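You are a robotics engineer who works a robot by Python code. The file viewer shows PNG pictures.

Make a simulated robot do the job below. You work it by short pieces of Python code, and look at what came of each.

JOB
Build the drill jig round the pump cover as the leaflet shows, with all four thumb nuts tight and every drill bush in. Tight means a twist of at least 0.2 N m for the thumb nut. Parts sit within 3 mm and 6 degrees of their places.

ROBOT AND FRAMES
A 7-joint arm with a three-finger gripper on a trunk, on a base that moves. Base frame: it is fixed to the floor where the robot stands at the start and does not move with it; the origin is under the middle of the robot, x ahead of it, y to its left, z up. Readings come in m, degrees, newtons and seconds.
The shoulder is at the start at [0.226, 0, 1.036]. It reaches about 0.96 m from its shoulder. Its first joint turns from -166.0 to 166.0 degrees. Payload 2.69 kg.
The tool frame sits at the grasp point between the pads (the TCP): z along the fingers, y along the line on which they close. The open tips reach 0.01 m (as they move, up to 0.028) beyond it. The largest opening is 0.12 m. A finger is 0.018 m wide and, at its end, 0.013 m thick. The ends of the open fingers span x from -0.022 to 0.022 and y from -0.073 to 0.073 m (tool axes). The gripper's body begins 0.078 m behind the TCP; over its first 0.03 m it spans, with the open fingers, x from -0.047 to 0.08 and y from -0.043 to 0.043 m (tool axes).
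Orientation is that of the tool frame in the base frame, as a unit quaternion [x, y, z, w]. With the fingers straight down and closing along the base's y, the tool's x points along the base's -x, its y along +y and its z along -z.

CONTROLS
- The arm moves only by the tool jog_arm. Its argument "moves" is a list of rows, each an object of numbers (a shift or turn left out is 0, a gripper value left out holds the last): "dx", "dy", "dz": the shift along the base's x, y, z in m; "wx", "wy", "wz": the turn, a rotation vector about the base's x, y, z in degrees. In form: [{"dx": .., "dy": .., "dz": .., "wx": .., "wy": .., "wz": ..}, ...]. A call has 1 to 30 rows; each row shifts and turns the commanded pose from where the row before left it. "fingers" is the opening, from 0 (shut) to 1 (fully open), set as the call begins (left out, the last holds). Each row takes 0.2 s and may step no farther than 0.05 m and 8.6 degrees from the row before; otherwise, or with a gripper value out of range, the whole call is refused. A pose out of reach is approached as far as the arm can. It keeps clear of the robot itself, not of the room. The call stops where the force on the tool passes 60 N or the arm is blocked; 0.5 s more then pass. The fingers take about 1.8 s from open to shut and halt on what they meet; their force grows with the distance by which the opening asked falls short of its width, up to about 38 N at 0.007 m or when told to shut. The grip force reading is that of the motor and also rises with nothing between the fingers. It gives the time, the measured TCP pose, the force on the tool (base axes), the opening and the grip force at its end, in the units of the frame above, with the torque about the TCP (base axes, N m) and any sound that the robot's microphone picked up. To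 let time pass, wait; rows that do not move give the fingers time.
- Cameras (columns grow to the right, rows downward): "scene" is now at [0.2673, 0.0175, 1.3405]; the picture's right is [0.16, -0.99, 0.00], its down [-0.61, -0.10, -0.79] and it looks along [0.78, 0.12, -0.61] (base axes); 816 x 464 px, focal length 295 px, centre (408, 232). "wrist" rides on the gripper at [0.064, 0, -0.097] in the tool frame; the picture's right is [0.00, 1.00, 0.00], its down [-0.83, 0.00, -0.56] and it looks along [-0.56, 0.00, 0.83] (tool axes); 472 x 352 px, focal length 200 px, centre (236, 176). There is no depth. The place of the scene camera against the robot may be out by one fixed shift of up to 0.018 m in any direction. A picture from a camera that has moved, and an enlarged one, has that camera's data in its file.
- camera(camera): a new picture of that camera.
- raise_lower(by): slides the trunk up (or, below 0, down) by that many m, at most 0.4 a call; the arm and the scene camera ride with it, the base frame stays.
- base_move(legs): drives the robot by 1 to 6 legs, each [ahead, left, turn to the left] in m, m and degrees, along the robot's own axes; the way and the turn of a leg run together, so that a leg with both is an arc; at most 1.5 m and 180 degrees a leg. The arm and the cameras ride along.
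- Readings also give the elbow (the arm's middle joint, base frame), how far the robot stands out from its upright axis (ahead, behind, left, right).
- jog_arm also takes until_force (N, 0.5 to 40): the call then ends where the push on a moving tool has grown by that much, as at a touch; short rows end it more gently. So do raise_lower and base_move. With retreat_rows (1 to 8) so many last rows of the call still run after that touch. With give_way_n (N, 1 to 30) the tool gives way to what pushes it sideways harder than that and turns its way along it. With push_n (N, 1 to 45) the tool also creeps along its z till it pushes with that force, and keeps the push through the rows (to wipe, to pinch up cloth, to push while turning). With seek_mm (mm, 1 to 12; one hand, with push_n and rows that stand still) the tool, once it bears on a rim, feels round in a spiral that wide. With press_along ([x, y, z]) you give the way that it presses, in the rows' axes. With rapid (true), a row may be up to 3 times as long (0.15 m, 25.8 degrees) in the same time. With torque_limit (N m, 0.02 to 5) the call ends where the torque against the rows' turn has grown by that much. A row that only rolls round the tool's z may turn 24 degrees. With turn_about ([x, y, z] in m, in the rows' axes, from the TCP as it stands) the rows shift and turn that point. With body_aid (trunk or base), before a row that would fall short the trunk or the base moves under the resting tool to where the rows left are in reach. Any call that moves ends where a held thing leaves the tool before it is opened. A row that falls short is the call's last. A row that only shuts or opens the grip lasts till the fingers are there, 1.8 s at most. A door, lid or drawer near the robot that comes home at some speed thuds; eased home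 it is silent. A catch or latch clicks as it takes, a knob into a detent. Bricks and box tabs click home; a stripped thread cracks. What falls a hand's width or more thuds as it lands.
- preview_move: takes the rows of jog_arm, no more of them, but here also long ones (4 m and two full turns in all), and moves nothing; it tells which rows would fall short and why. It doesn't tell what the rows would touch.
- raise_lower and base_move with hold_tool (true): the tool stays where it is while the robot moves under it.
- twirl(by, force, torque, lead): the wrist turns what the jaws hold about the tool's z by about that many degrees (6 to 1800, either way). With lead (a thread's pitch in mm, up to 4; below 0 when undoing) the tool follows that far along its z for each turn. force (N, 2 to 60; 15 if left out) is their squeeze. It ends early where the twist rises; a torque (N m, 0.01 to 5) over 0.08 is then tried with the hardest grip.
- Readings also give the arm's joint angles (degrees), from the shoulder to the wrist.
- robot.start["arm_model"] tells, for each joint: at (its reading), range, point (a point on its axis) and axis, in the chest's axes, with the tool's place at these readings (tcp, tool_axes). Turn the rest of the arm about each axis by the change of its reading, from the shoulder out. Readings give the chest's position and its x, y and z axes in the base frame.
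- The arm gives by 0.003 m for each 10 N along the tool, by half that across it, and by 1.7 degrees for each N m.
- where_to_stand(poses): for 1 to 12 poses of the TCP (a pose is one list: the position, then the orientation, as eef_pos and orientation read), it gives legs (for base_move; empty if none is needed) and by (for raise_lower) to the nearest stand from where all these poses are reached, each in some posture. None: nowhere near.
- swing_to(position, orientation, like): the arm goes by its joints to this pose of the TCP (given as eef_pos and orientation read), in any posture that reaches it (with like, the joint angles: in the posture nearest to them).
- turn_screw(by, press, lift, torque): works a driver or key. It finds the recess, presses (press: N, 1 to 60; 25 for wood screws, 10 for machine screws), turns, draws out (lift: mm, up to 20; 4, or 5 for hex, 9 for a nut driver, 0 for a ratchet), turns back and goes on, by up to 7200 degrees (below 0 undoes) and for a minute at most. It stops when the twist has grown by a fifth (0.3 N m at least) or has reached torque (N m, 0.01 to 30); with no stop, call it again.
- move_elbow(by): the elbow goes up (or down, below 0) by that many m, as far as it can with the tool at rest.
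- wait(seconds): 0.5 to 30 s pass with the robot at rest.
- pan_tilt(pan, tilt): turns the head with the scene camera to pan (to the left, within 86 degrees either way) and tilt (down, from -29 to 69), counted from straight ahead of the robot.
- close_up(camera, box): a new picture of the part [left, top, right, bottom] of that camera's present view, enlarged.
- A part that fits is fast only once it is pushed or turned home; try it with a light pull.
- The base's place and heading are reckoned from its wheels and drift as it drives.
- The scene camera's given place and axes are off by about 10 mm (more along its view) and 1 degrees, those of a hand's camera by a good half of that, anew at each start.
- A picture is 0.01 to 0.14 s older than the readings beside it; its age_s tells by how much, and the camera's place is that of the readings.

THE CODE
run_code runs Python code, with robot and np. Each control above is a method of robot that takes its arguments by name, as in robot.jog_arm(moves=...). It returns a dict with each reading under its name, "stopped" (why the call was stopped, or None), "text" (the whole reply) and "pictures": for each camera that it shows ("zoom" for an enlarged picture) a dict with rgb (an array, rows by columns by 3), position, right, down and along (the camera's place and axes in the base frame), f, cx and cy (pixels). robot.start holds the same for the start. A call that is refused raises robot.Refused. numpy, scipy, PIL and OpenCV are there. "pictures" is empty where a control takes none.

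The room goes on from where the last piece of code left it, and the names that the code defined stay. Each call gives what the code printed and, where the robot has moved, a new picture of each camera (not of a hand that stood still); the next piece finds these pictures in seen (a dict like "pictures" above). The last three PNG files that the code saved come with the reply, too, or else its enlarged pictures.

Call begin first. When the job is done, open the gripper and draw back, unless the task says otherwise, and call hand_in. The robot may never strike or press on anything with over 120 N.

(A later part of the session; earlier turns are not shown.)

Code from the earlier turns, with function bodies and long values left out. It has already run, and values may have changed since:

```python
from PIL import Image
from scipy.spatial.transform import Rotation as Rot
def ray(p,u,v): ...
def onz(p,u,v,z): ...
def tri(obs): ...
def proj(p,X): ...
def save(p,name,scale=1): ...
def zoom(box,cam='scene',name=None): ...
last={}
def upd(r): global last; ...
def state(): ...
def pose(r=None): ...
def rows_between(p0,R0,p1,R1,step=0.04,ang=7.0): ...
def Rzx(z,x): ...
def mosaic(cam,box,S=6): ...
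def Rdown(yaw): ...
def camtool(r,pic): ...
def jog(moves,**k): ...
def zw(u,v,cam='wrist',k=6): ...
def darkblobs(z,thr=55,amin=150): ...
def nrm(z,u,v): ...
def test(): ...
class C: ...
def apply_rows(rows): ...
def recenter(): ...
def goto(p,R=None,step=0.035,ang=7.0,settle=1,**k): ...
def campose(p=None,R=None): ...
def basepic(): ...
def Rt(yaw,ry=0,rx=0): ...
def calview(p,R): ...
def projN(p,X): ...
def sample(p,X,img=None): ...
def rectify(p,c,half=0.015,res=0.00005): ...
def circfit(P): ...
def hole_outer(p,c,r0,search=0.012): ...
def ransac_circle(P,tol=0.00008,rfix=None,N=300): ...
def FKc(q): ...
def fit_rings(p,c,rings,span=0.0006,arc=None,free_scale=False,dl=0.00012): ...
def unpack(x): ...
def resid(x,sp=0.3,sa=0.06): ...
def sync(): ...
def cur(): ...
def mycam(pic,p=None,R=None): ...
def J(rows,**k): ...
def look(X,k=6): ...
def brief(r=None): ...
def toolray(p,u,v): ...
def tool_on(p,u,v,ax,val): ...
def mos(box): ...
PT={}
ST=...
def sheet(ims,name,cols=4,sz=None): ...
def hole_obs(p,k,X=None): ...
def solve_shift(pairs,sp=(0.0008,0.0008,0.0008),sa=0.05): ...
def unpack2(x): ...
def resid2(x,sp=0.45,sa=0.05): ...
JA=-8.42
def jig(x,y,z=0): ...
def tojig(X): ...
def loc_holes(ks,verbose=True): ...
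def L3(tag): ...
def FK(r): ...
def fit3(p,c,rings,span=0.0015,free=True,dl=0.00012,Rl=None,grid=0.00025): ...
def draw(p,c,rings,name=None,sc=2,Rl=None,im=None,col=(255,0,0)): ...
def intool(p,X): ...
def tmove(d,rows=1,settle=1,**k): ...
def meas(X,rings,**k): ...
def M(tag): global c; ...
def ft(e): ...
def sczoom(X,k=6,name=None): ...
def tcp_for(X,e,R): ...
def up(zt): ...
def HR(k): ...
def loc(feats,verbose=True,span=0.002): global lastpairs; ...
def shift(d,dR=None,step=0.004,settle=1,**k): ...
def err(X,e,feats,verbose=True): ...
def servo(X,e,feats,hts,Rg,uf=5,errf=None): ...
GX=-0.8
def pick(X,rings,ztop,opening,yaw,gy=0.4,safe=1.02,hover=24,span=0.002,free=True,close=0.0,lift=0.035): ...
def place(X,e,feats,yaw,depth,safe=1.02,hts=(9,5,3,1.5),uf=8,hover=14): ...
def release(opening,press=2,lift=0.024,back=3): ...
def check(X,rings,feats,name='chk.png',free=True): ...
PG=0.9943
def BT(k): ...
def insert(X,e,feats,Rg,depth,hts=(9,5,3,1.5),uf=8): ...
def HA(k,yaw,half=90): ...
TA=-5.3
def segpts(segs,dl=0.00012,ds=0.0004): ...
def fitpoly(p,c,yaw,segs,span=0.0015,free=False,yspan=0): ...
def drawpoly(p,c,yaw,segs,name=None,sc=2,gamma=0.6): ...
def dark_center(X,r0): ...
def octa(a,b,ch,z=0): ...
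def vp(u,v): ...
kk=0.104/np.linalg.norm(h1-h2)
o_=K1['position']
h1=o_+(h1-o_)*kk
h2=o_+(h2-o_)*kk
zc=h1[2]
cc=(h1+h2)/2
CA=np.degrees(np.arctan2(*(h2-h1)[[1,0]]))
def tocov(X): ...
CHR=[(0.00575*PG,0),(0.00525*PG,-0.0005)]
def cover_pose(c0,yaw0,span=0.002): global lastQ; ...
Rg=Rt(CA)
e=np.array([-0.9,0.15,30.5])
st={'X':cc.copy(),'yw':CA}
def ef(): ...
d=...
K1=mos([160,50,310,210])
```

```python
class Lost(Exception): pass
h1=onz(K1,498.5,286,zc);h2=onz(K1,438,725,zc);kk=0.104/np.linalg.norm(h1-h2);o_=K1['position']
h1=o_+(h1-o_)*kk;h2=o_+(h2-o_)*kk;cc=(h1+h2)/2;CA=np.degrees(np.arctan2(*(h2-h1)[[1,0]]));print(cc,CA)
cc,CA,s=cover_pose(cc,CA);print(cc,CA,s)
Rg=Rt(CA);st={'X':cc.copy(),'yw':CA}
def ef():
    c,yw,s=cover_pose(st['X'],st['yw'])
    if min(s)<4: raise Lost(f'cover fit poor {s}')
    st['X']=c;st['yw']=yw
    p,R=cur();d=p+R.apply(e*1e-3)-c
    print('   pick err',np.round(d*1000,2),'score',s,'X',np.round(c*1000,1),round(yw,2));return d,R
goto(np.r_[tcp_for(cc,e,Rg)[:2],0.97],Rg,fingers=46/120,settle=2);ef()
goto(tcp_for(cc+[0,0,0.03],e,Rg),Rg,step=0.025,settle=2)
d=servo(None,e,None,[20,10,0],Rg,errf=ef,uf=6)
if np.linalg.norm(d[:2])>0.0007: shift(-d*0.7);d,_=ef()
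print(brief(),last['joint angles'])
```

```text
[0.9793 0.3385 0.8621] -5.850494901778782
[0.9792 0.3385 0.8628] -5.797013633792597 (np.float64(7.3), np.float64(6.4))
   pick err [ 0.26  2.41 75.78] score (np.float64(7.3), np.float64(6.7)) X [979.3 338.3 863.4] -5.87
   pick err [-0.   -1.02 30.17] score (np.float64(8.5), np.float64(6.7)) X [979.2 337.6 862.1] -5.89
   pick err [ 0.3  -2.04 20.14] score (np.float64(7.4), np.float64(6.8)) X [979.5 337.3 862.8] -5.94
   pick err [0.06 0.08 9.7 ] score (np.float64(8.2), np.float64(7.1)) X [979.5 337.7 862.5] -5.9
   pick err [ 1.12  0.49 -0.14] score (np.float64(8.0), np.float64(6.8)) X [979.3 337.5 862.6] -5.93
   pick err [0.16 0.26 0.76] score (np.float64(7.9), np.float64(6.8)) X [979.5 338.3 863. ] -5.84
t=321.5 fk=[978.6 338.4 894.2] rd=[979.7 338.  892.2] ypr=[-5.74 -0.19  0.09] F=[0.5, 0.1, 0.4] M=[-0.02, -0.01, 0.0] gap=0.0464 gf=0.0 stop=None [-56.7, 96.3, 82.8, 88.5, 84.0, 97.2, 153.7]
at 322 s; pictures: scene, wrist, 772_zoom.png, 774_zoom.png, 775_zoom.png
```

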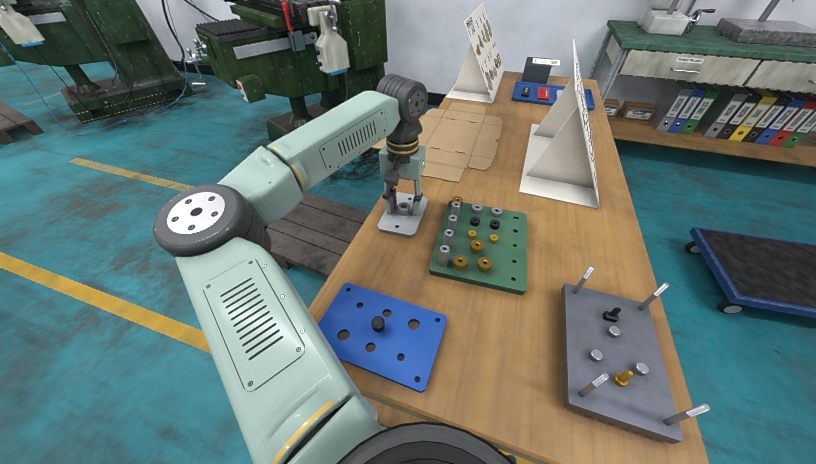

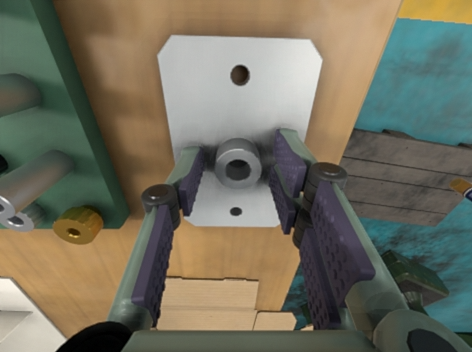

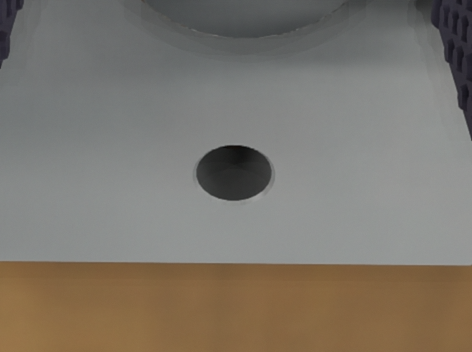

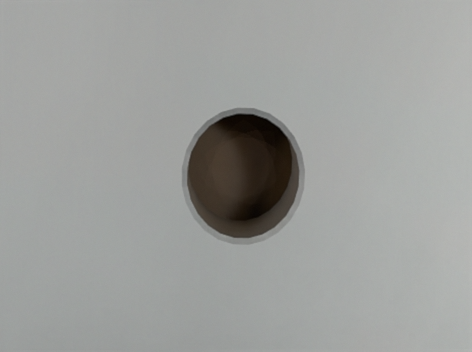

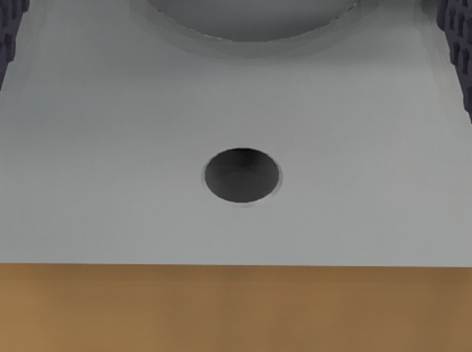

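```python
J([{}],fingers=0.0);state();print('closed',brief())
J([{'dz':0.003}]*4+[{}]*2);print(brief())
def tyaw(): return (cur()[1]*Rdown(0).inv()).as_euler('ZYX',degrees=True)[0]
c,yw,s=cover_pose(ft([-0.9,0.15,31.2]),tyaw());print(intool(lastQ[0][0],c),yw-tyaw(),s)
J([{'dz':0.025}]*5+[{}]*2);print(brief())
c,yw,s=cover_pose(ft([-0.9,0.15,31.2]),tyaw());E=intool(lastQ[0][0],c);dyaw=yw-tyaw();print(E,dyaw,s)
BOSS=[(0.0145*PG,0,(-60,60)),(0.0145*PG,0,(120,240)),(0.0085*PG,0),(0.008*PG,-0.0005)]
z,cb,eb,s=meas(ft(E-[0,0,18]),BOSS);print('boss',eb,s);_=draw(z,cb,BOSS,'a.png')
```

```text
closed t=323.0 fk=[978.3 338.6 894.2] rd=[979.6 338.1 892.3] ypr=[-5.74 -0.1   0.14] F=[0.03, -0.1, 0.25] M=[-0.04, 0.06, 0.0] gap=0.0277 gf=37.6 stop=None
t=324.4 fk=[977.8 336.7 906. ] rd=[977.7 337.  904.3] ypr=[-5.86 -0.12  0.08] F=[-0.43, -0.1, -3.65] M=[-0.01, -0.03, -0.02] gap=0.0277 gf=38.0 stop=None
[-0.8181 -0.0589 31.4212] -0.09139285642251682 (np.float64(8.2), np.float64(7.0))
t=325.9 fk=[ 978.3  338.5 1031.7] rd=[ 979.8  338.1 1030.5] ypr=[-5.72 -0.02  0.06] F=[0.24, 0.07, -3.54] M=[0.01, 0.0, 0.0] gap=0.0277 gf=38.2 stop=None
[-0.8562 -0.0556 31.545 ] -0.09418421783027053 (np.float64(6.7), np.float64(6.5))
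boss [-0.8303 -0.0554 13.4797] 5.478592395782471
at 326 s; pictures: scene, wrist, a.png
```

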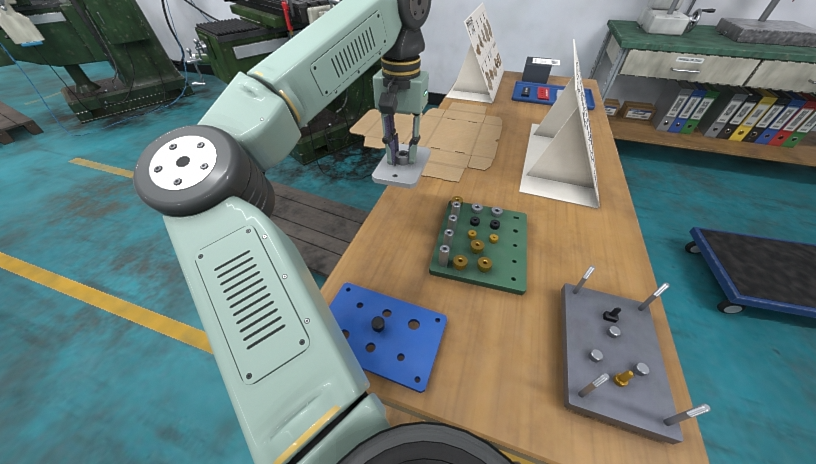

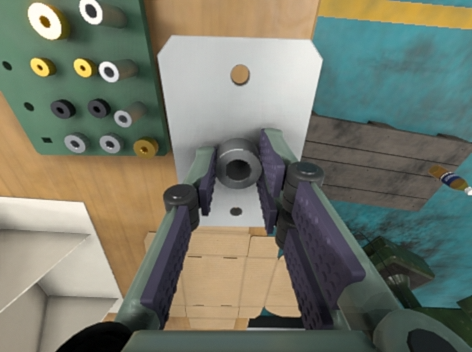

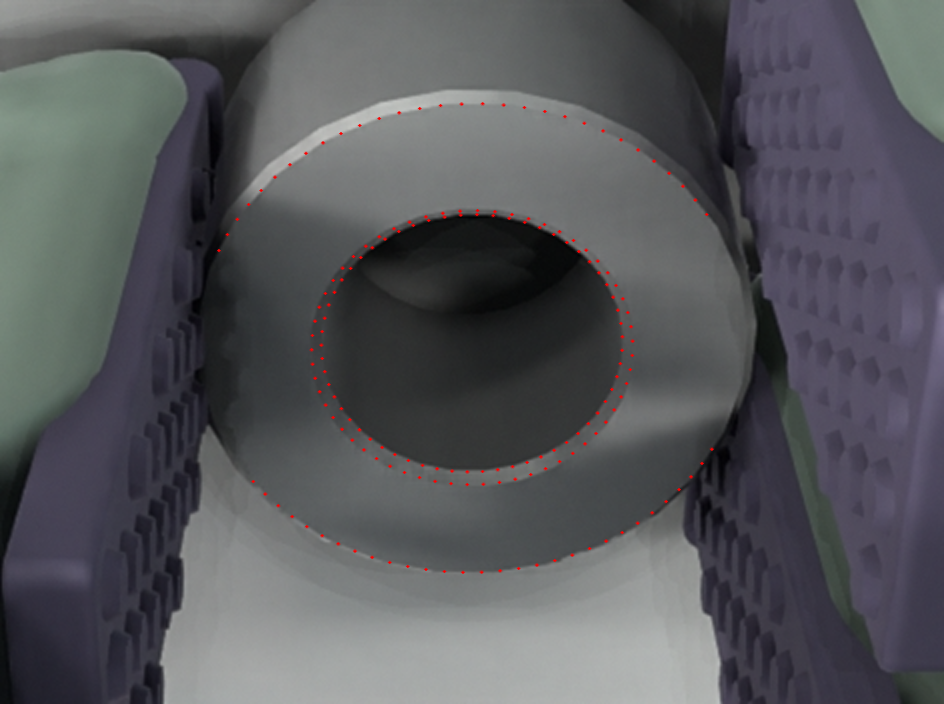

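```python
SR=[(0.0028,0)]
_loc=loc
def loc(feats,verbose=True,span=0.002,minscore=3.5):
    pairs=[];sc_=[]
    for X,rings in feats:
        p=look(X)
        if p is None: continue
        c,s=fit3(p,X,rings,span=span,free=False,grid=0.0003);sc_.append(float(round(s,1)))
        if s>minscore: pairs.append((p,c,X))
    global lastpairs; lastpairs=pairs
    if not pairs: raise Lost(f'no feature {sc_}')
    dp,dR,e_=solve_shift(pairs)
    p,R=cur()
    if verbose: print('   loc',np.round(dp*1000,2),np.round(dR.as_rotvec(degrees=True),2),'rms',round(e_,2),sc_)
    if e_>4 or np.linalg.norm(dp)>0.0025: raise Lost(f'bad loc {dp} {e_}')
    return p+dp,dR*R
Rg=Rt(JA-dyaw);Eb=E+[0,0,10]
goto([0.85,0.15,1.035],Rg,settle=0)
goto(tcp_for(jig(-45,0,112),Eb,Rg),Rg,settle=2);print(brief())
robot.pan_tilt(pan=-35,tilt=48)
ims=[]
for k_ in 'AB':
    z=look(ST[k_]);c,s,ks=fit_rings(z,ST[k_],SR,span=0.0015,free_scale=True);print(tojig(c),s,ks*2.8);ims.append(draw(z,c,[(0.0028*ks,0),(0.004,-0.0012)]))
sheet(ims,'a.png',2)
```

```text
t=329.9 fk=[ 660.9  -40.4 1033.3] rd=[ 661.8  -39.2 1033.1] ypr=[-8.37 -0.14 -0.16] F=[-0.38, -0.67, -3.48] M=[0.0, 0.01, -0.04] gap=0.0277 gf=37.3 stop=None
[-88.9919 -51.2572  74.    ] 1.299027681350708 2.8171718456662793
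[-88.341  51.907  74.   ] 1.3301544189453125 2.8033369237211248
at 331 s; pictures: scene, wrist, a.png
```

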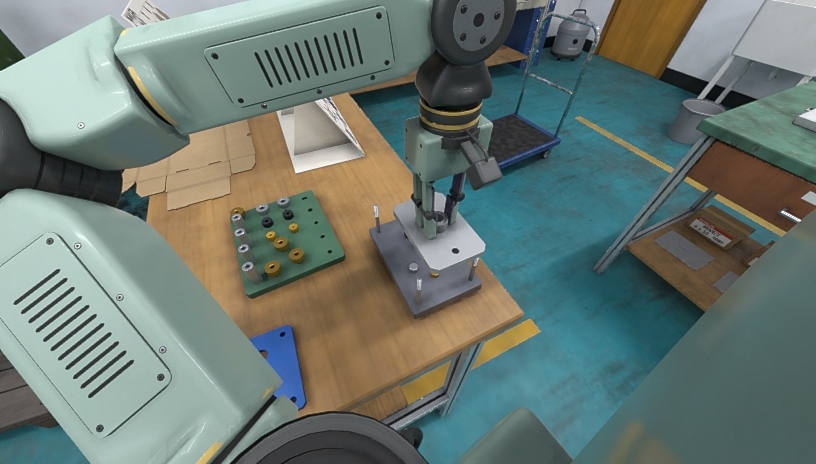

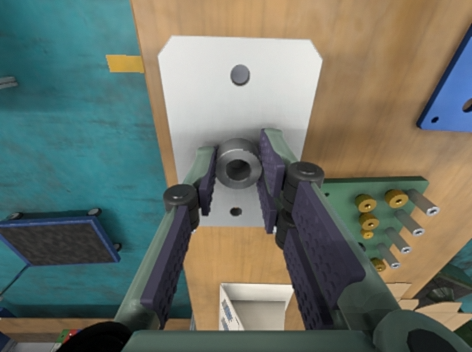

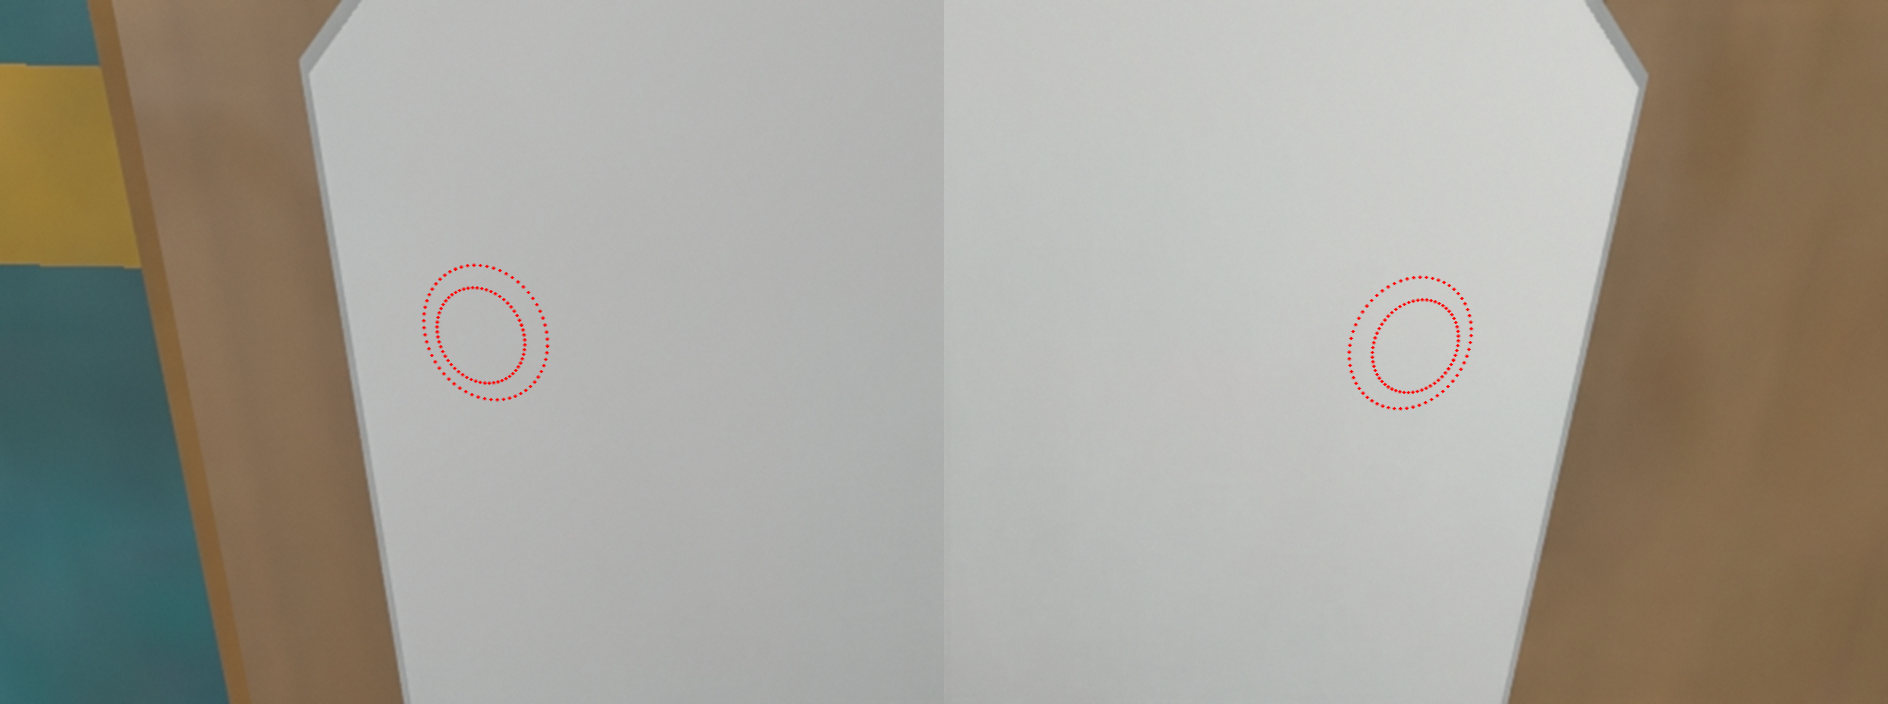

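```python
goto(tcp_for(jig(0,0,100),Eb,Rg),Rg,settle=1)
r=goto(tcp_for(jig(-0.2,0,47),Eb,Rg),Rg,step=0.01,settle=2,until_force=5);print(brief())
c,yw,s=cover_pose(ft(E),tyaw());E=intool(lastQ[0][0],c);print(E,yw-tyaw(),s,'cover in jig',tojig(c),yw-JA)
TIP=(jig(-52.1,-0.1,33),[(0.00245,0)])
z=look(TIP[0]);ct,s=fit3(z,*TIP,free=False);print(tojig(ct),s);_=draw(z,ct,TIP[1],'a.png')
_=sczoom(jig(0,0,40),k=5,name='b.png')
```

```text
t=334.9 fk=[705.4 -47.6 968.1] rd=[706.3 -48.3 969.3] ypr=[-8.32  0.22 -0.06] F=[-0.04, -0.06, -4.22] M=[0.02, 0.03, 0.0] gap=0.0277 gf=38.3 stop=None
[-0.9343 -0.0657 31.8052] -0.11261705727063998 (np.float64(8.1), np.float64(6.5)) cover in jig [-0.1565 -0.1961 56.0805] -0.008323511196554279
[-52.3718  -0.0011  33.    ] 3.8748199939727783
at 335 s; pictures: scene, wrist, a.png, b.png
```

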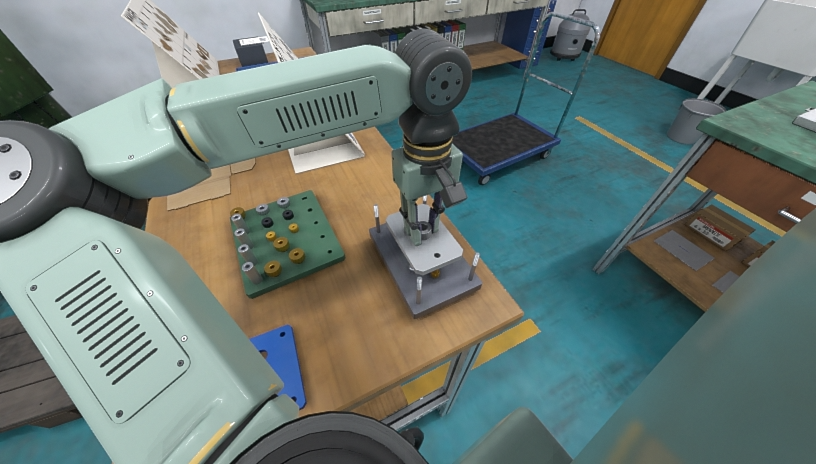

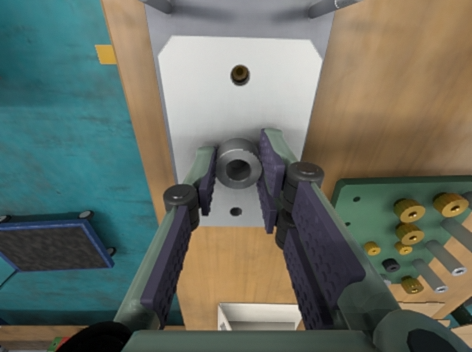

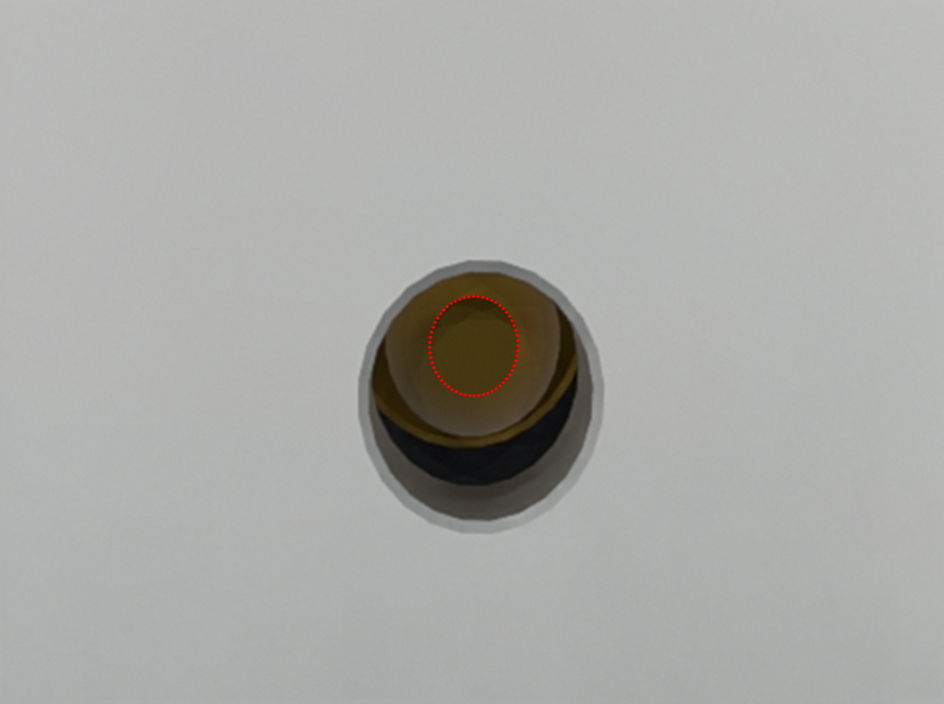

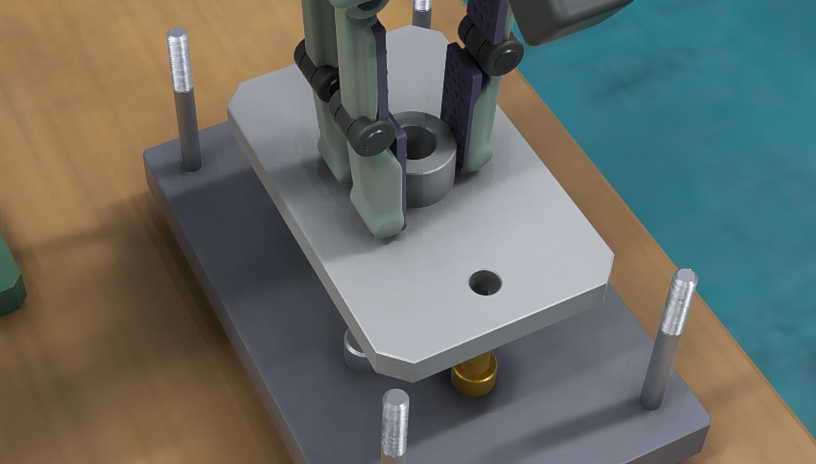

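```python
r=J([{'dz':-0.003}]*3+[{'dz':-0.00125}]*24,until_force=10);print(brief());state();print(brief())
c,yw,s=cover_pose(ft(E),tyaw());print(intool(lastQ[0][0],c),yw-tyaw(),s,'cover in jig',tojig(c),yw-JA)
_=sczoom(jig(0,0,25),k=5,name='b.png')
```

```text
t=341.1 fk=[705.3 -47.4 935. ] rd=[707.  -48.1 936.4] ypr=[-8.38  0.09 -0.14] F=[-0.6, -0.5, -2.6] M=[0.01, -0.05, 0.01] gap=0.0277 gf=37.6 stop=stopped in row 27: the force on the tool changed by as much as was asked; the commanded pose now lies on the row's line, as far along as the tool got
t=341.6 fk=[705.3 -47.4 935.1] rd=[707.  -48.1 936.4] ypr=[-8.38  0.09 -0.14] F=[0.44, -0.2, -2.25] M=[-0.01, -0.04, 0.02] gap=0.0277 gf=38.1 stop=None
[-0.9528 -0.108  31.7336] -0.05250920338932552 (np.float64(8.8), np.float64(5.6)) cover in jig [-0.1975 -0.1737 23.0738] -0.011739033424827738
at 342 s; pictures: scene, wrist, b.png
```

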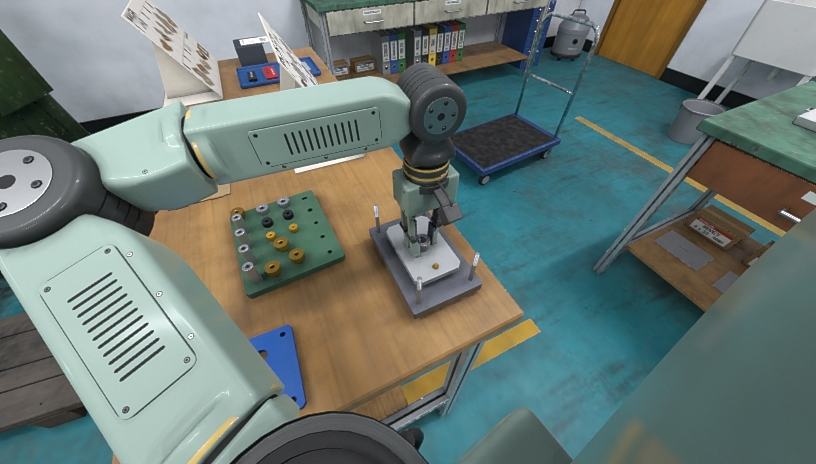

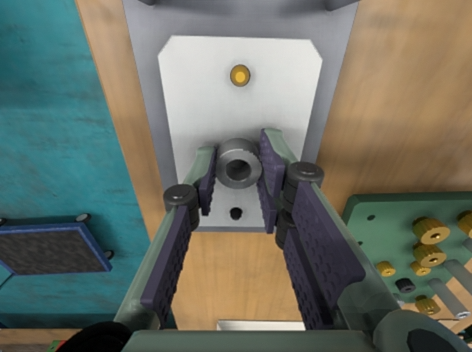

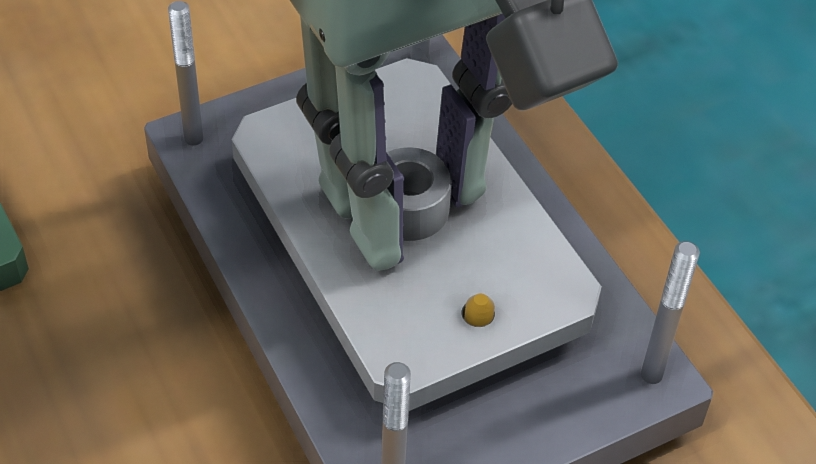

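```python
release(46,press=4,back=2,lift=0.04)
c,yw,s=cover_pose(jig(0,0,22),JA);print('cover in jig',tojig(c),yw-JA,s)
up(1.02)
Rg=Rt(TA);X=PT['s1']+[0,0,0.0005]
goto(np.r_[tcp_for(X,[GX,0,0],Rg)[:2],1.02],Rg,fingers=32/120,settle=0)
goto(tcp_for(X,[GX,0,45],Rg),Rg,step=0.025,settle=2);print(brief())
z=look(X-[0,0,0.012]);save(z,'a.png',2)
Image.fromarray(rectify(z,X,0.012,0.00004)).save('b.png')
robot.pan_tilt(pan=0,tilt=48)
_=sczoom(X-[0,0,0.02],name='c.png')
```

```text
press t=342.8 fk=[705.6 -47.3 935.1] rd=[705.8 -46.2 935.7] ypr=[-8.35 -0.06  0.08] F=[0.26, 0.46, 6.75] M=[0.03, -0.06, 0.01] gap=0.0277 gf=37.9 stop=None
open t=344.5 fk=[705.5 -46.6 934.7] rd=[705.8 -46.2 935.9] ypr=[-8.24 -0.07  0.12] F=[0.24, 0.0, -0.7] M=[-0.01, 0.01, -0.02] gap=0.0457 gf=0.1 stop=None
t=346.5 fk=[707.  -46.8 972.9] rd=[706.7 -46.5 973.5] ypr=[-8.29  0.17 -0.39] F=[0.8, 0.8, 0.6] M=[-0.02, 0.01, 0.02] gap=0.0457 gf=0.1 stop=None
cover in jig [ 0.427   0.1943 22.2375] 0.18538410379972525 (np.float64(6.4), np.float64(5.6))
t=350.9 fk=[833.2 229.5 952.7] rd=[833.4 229.5 952.8] ypr=[-5.48 -0.09  0.12] F=[0.54, -0.16, -0.37] M=[0.03, 0.02, -0.01] gap=0.0316 gf=0.1 stop=None
at 352 s; pictures: scene, wrist, a.png, b.png, c.png
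```

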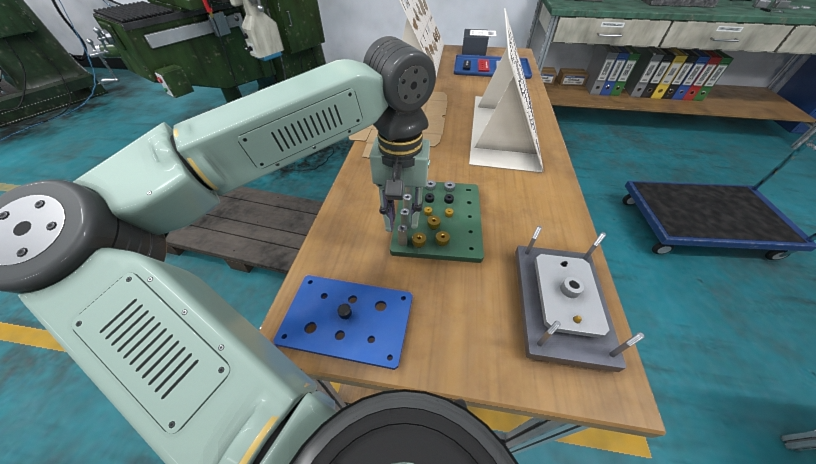

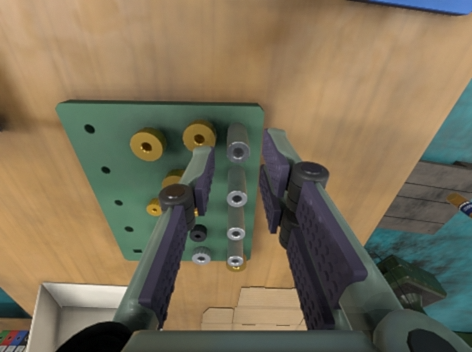

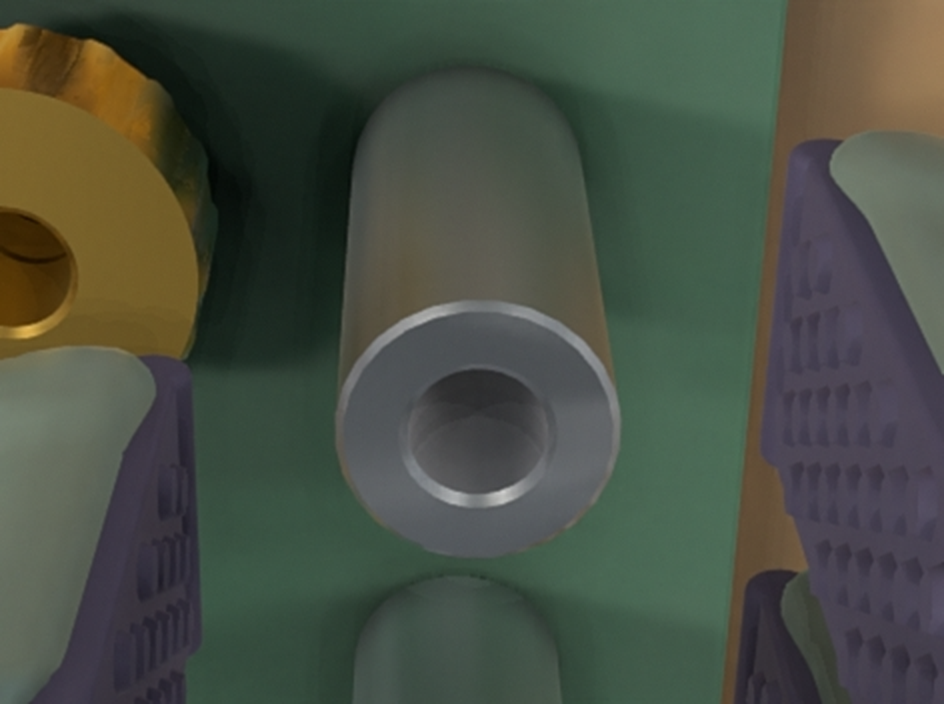

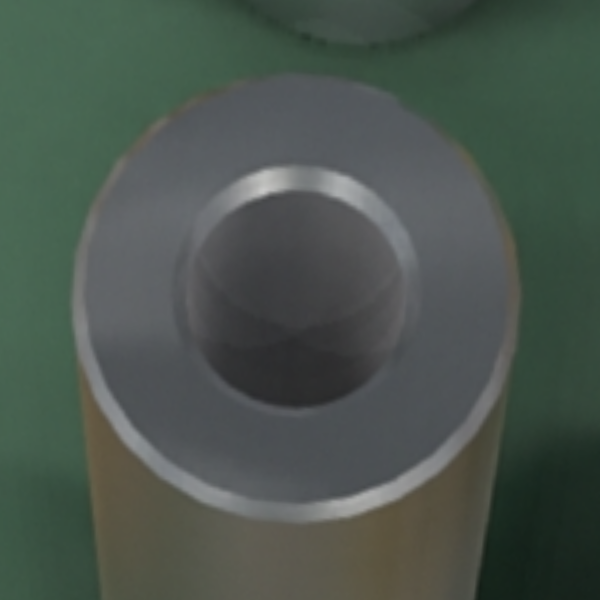

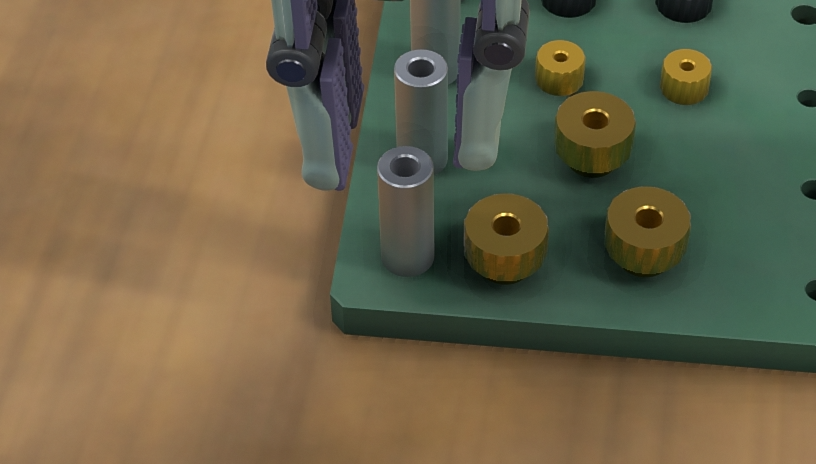

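```python
SPR=[(0.0085*PG,0),(0.009*PG,-0.0005),(0.005*PG,0),(0.0043*PG,-0.0007)]
c,s=fit3(z,X,SPR);print(c*1000,s)
for h in (43,44,45,46,47):print(h,projN(z,c+Rt(TA).apply([0.009,0,h*1e-3]))*2)
def pick(X,rings,ztop,opening,yaw,gy=0.3,safe=1.02,hover=24,span=0.002,free=True,close=0.0,lift=0.035,minscore=4.3,uflift=15):
    Rg=Rt(yaw);e=np.array([GX,gy,ztop]);st={'X':np.array(X,float)}
    up(safe)
    goto(np.r_[tcp_for(X,e,Rg)[:2],safe],Rg,fingers=opening/120,settle=0)
    goto(tcp_for(st['X']+[0,0,hover*1e-3],e,Rg),Rg,step=0.025,settle=2)
    def ef():
        z=look(st['X']);c,s=fit3(z,st['X'],rings,span=span,free=free)
        if s<minscore or np.linalg.norm(c-st['X'])>0.004: draw(z,c,rings,'lost.png');raise Lost(f'part fit poor {s} {c}')
        st['X']=c;st['z']=z
        p,R=cur();d=p+R.apply(e*1e-3)-c
        print('   pick err',np.round(d*1000,2),'score',round(s,1),'X',np.round(c*1000,1));return d,R
    d=servo(None,e,None,[hover*0.6,hover*0.3,0],Rg,errf=ef,uf=6)
    if last['stopped'] or np.linalg.norm(d[:2])>0.002: raise Lost('pick halted '+brief())
    for i in range(2):
        if np.linalg.norm(d[:2])>0.0007:
            shift(-d*np.array([0.8,0.8,0.5]));d,_=ef()
    J([{}],fingers=close);state();print('closed',brief())
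    if lift:
        r=J([{'dz':0.003}]*4,until_force=uflift);print(brief())
        if r['stopped']: raise Lost('lift stopped')
        J([{'dz':(lift-0.012)/3}]*3+[{}]);print(brief())
    z,c,e2,s=meas(ft(e),rings,free=free);print('in hand',e2,s);draw(z,c,rings,'inhand.png')
    if s<minscore-0.5: raise Lost('not in hand?')
    return e2
E=pick(c,SPR,9,32,TA,safe=0.95,hover=30,lift=0.06)
def spacer_tilt(E,L=45):
    z=look(ft(E+[0,0,22]));c=ft(E+[0,0,L-0.5]);cb,s=fit3(z,c,[(0.009*PG,0,(180+tyaw()-65,180+tyaw()+65))],free=False,span=0.0015)
    print('bottom',intool(z,cb),s);im=draw(z,ft(E),SPR);draw(z,cb,[(0.009*PG,0,(180+tyaw()-65,180+tyaw()+65))],'inhand.png',im=im);return intool(z,cb)
spacer_tilt(E)
_=sczoom(ft([0,0,40]),name='c.png')
```

```text
[835.1077 229.867  912.2843] 5.209219932556152
43 [469.8449  72.842 ]
44 [469.6258  68.5785]
45 [469.4087  64.3542]
46 [469.1936  60.1685]
47 [468.9804  56.0211]
   pick err [-0.12  0.38 29.45] score 5.0 X [834.6 229.6 912.4]
   pick err [-0.16  1.29 18.84] score 4.9 X [834.7 229.9 912.2]
   pick err [-0.41 -0.09  9.12] score 5.2 X [834.9 229.5 911.9]
   pick err [ 0.09 -0.28 -0.32] score 5.6 X [835.  229.  912.2]
closed t=358.3 fk=[834.2 228.5 920.9] rd=[833.4 229.5 920.9] ypr=[-5.05 -0.09 -0.02] F=[0.32, -0.21, 0.38] M=[-0.04, 0.0, 0.03] gap=0.0168 gf=38.0 stop=None
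t=359.5 fk=[834.6 229.1 932.7] rd=[836.1 229.8 931.9] ypr=[-5.08 -0.05 -0.  ] F=[0.2, -0.4, -0.5] M=[0.0, 0.01, 0.0] gap=0.0168 gf=37.6 stop=None
t=360.5 fk=[832.7 229.4 979.8] rd=[832.6 229.  980. ] ypr=[-5.03 -0.05  0.09] F=[0.5, 0.0, -0.6] M=[0.01, -0.02, -0.01] gap=0.0168 gf=37.8 stop=None
in hand [-0.9181 -0.1475  8.9776] 5.750922203063965
bottom [-0.6225  0.3576 53.4781] 4.423318862915039
at 361 s; pictures: scene, wrist, inhand.png, c.png
```

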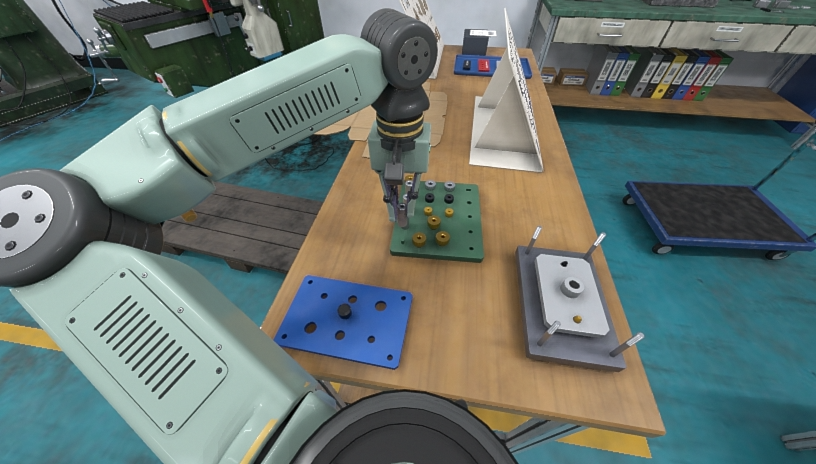

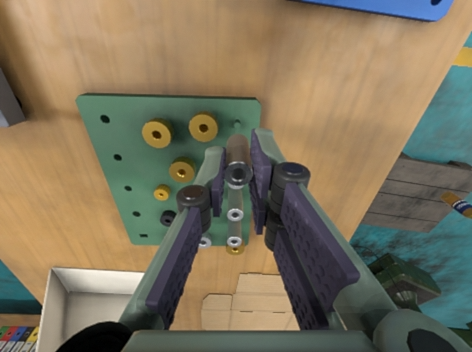

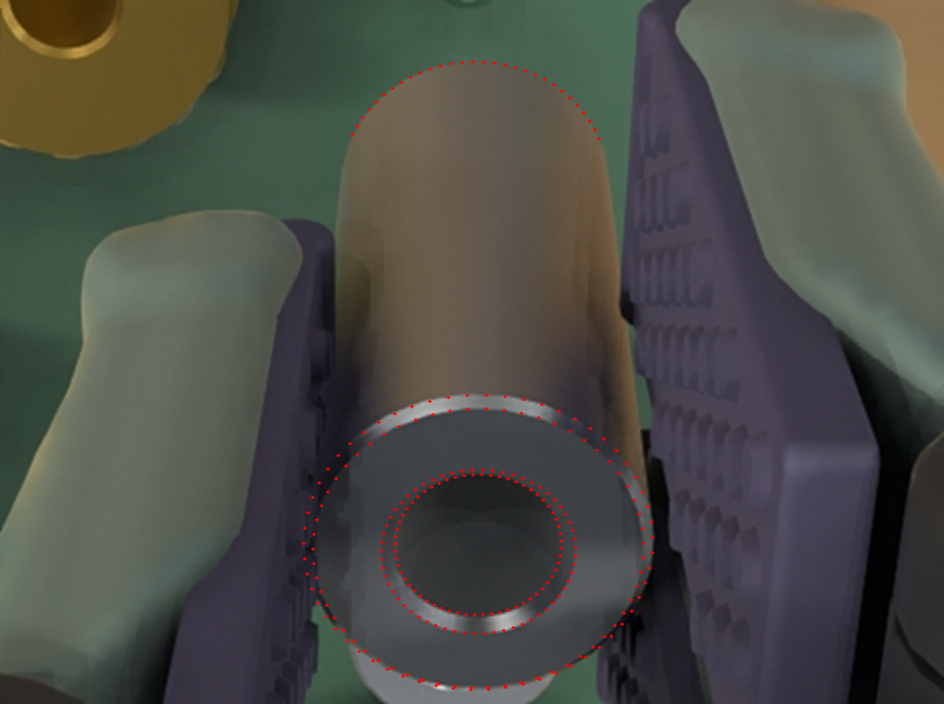

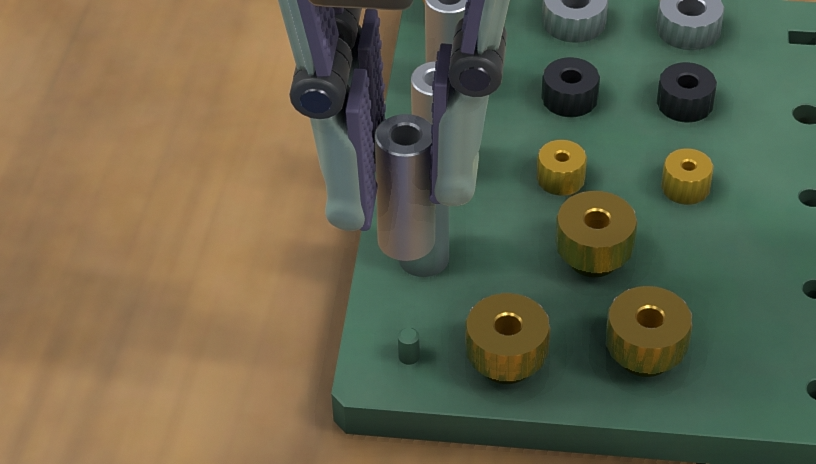

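```python
Eb=spacer_tilt(E,46)+[0,0,0.5]
Rg=Rt(JA)
def stud_hover(k,Eb,Rg,h=42):
    up(1.05)
    goto(np.r_[tcp_for(ST[k],Eb,Rg)[:2],1.055],Rg,settle=0)
    goto(tcp_for(ST[k]+[0,0,h*1e-3],Eb,Rg),Rg,settle=2)
    z=look(ST[k]);c,s=fit3(z,ST[k],STR,free=False,span=0.002);print('stud',k,np.round(tojig(c),2),s);draw(z,c,STR,'stud.png')
    return c,s
STR=[(0.0028,0),(0.004*PG,-0.0012)]
c,s=stud_hover('D',Eb,Rg);print(brief())
robot.pan_tilt(pan=-35,tilt=48)
```

```text
bottom [-0.995   0.3822 54.4784] 4.556670665740967
stud D [87.72 52.18 74.  ] 4.024712562561035
t=364.2 fk=[ 800.1   -8.3 1051.1] rd=[ 800.8   -7.7 1051.4] ypr=[-8.43 -0.18 -0.16] F=[-0.09, 0.75, -1.19] M=[-0.01, 0.05, -0.01] gap=0.0168 gf=37.9 stop=None
at 366 s; pictures: scene, wrist, inhand.png, stud.png
```

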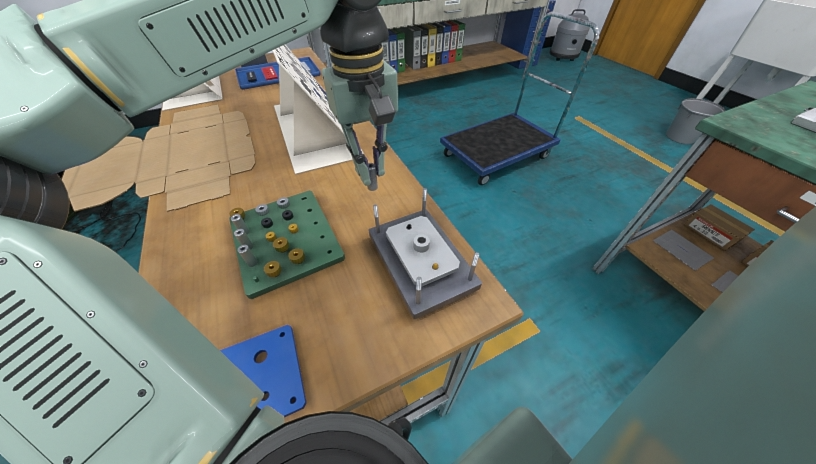

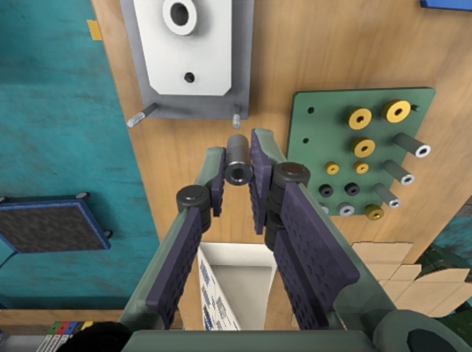

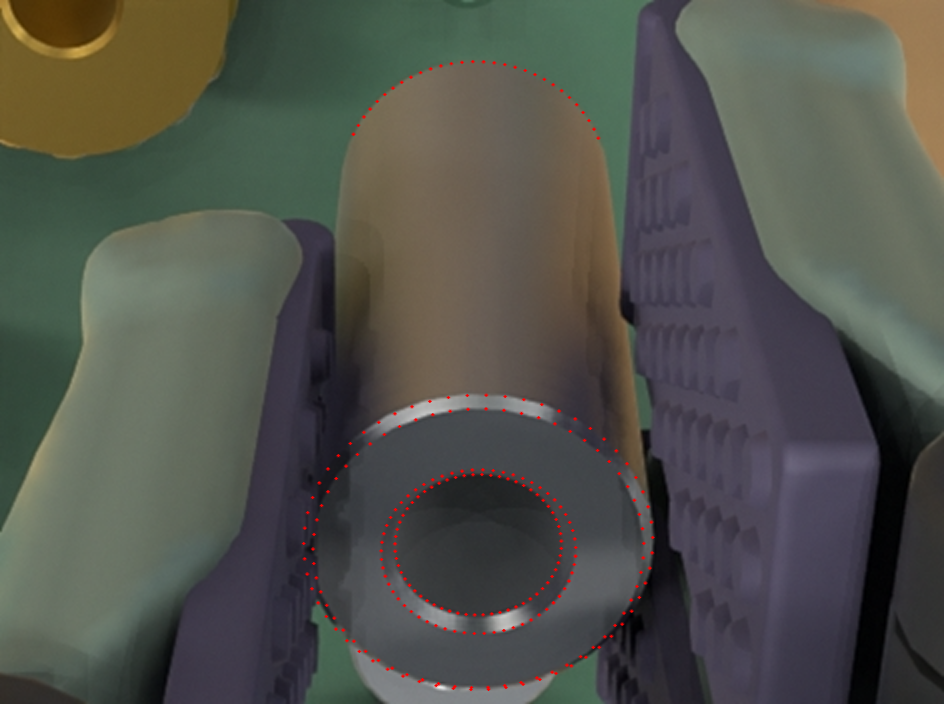

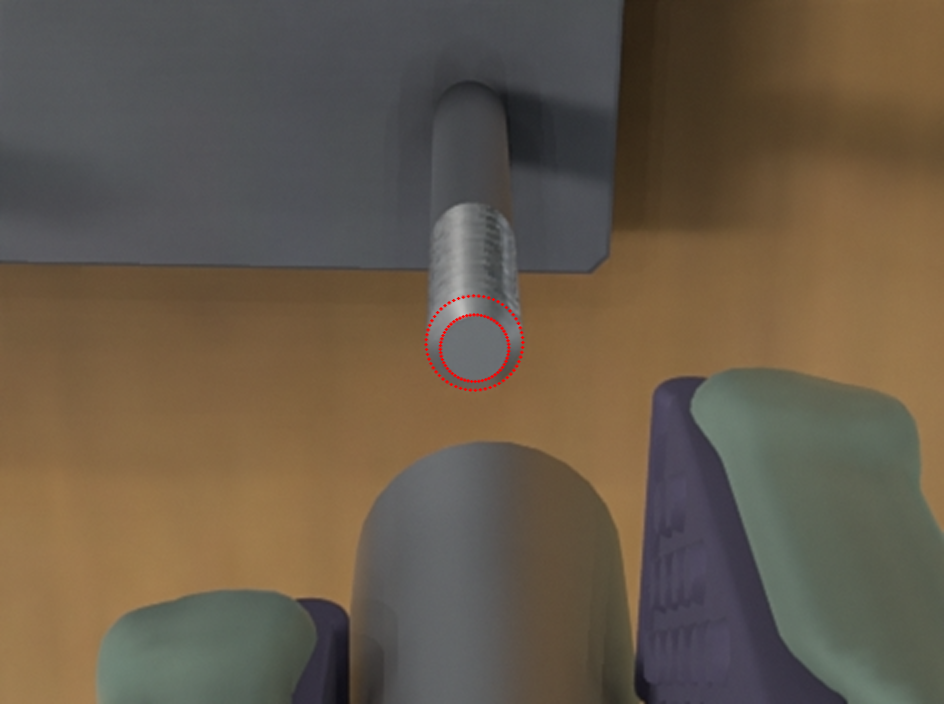

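```python
def fkerr(X,e):
    p,R=cur();d=p+R.apply(np.array(e)*1e-3)-X
    print('   fk part-target',np.round(d*1000,2),'ypr',np.round((R*Rdown(0).inv()).as_euler('ZYX',degrees=True),2));return d,R
def spacer_on(k,c,Eb,Rg):
    X=0.5*(c+ST[k])
    d=servo(None,Eb,None,[25,14,7,3],Rg,errf=lambda:fkerr(X,Eb))
    if last['stopped']: raise Lost('stopped')
    r=J([{'dz':-0.001}]*10,until_force=6);print(brief());d,_=fkerr(X,Eb)
    if r['stopped']: return False
    n=int(np.ceil((d[2]*1000+74-3)/2.5))
    r=J([{'dz':-(d[2]+0.071)/n}]*n,until_force=8);print(brief());d,_=fkerr(X,Eb)
    if r['stopped']: return False
    r=J([{'dz':-0.001}]*7,until_force=6);print(brief());state();d,_=fkerr(X,Eb)
    return d[2]<-0.072
ok=spacer_on('D',c,Eb,Rg);print(ok)
```

```text
fk part-target [ 0.38  0.67 41.88] ypr [-8.43 -0.18 -0.16]
   fk part-target [-1.11  0.21 25.  ] ypr [-8.36  0.29  0.03]
   fk part-target [-1.4  -0.57 15.1 ] ypr [-8.49 -0.23 -0.17]
   fk part-target [ 0.09 -0.64  6.37] ypr [-8.49 -0.24 -0.15]
   fk part-target [-0.01 -0.03  3.58] ypr [-8.45 -0.21 -0.13]
t=371.8 fk=[ 799.7   -8.8 1002.9] rd=[ 800.8   -9.  1003.9] ypr=[-8.44 -0.16 -0.14] F=[0.0, -0.1, -0.5] M=[0.01, -0.05, -0.02] gap=0.0168 gf=37.4 stop=None
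   fk part-target [-0.09  0.23 -6.3 ] ypr [-8.44 -0.16 -0.14]
t=377.4 fk=[799.7  -8.6 937.6] rd=[800.6  -8.3 938.6] ypr=[-8.52 -0.16  0.01] F=[-0.7, -0.1, -0.9] M=[-0.03, 0.01, 0.0] gap=0.0168 gf=37.6 stop=None
   fk part-target [ -0.02   0.57 -71.64] ypr [-8.52 -0.16  0.01]
t=379.4 fk=[799.4  -9.1 934.8] rd=[800.9  -8.  935.2] ypr=[-8.41 -0.06 -0.01] F=[-0.2, 0.8, 0.6] M=[-0.01, 0.0, 0.0] gap=0.0168 gf=37.8 stop=stopped in row 7: the force on the tool changed by as much as was asked; the commanded pose now lies on the row's line, as far along as the tool got
   fk part-target [ -0.4    0.08 -74.46] ypr [-8.41 -0.06 -0.01]
True
at 380 s; pictures: scene, wrist
```

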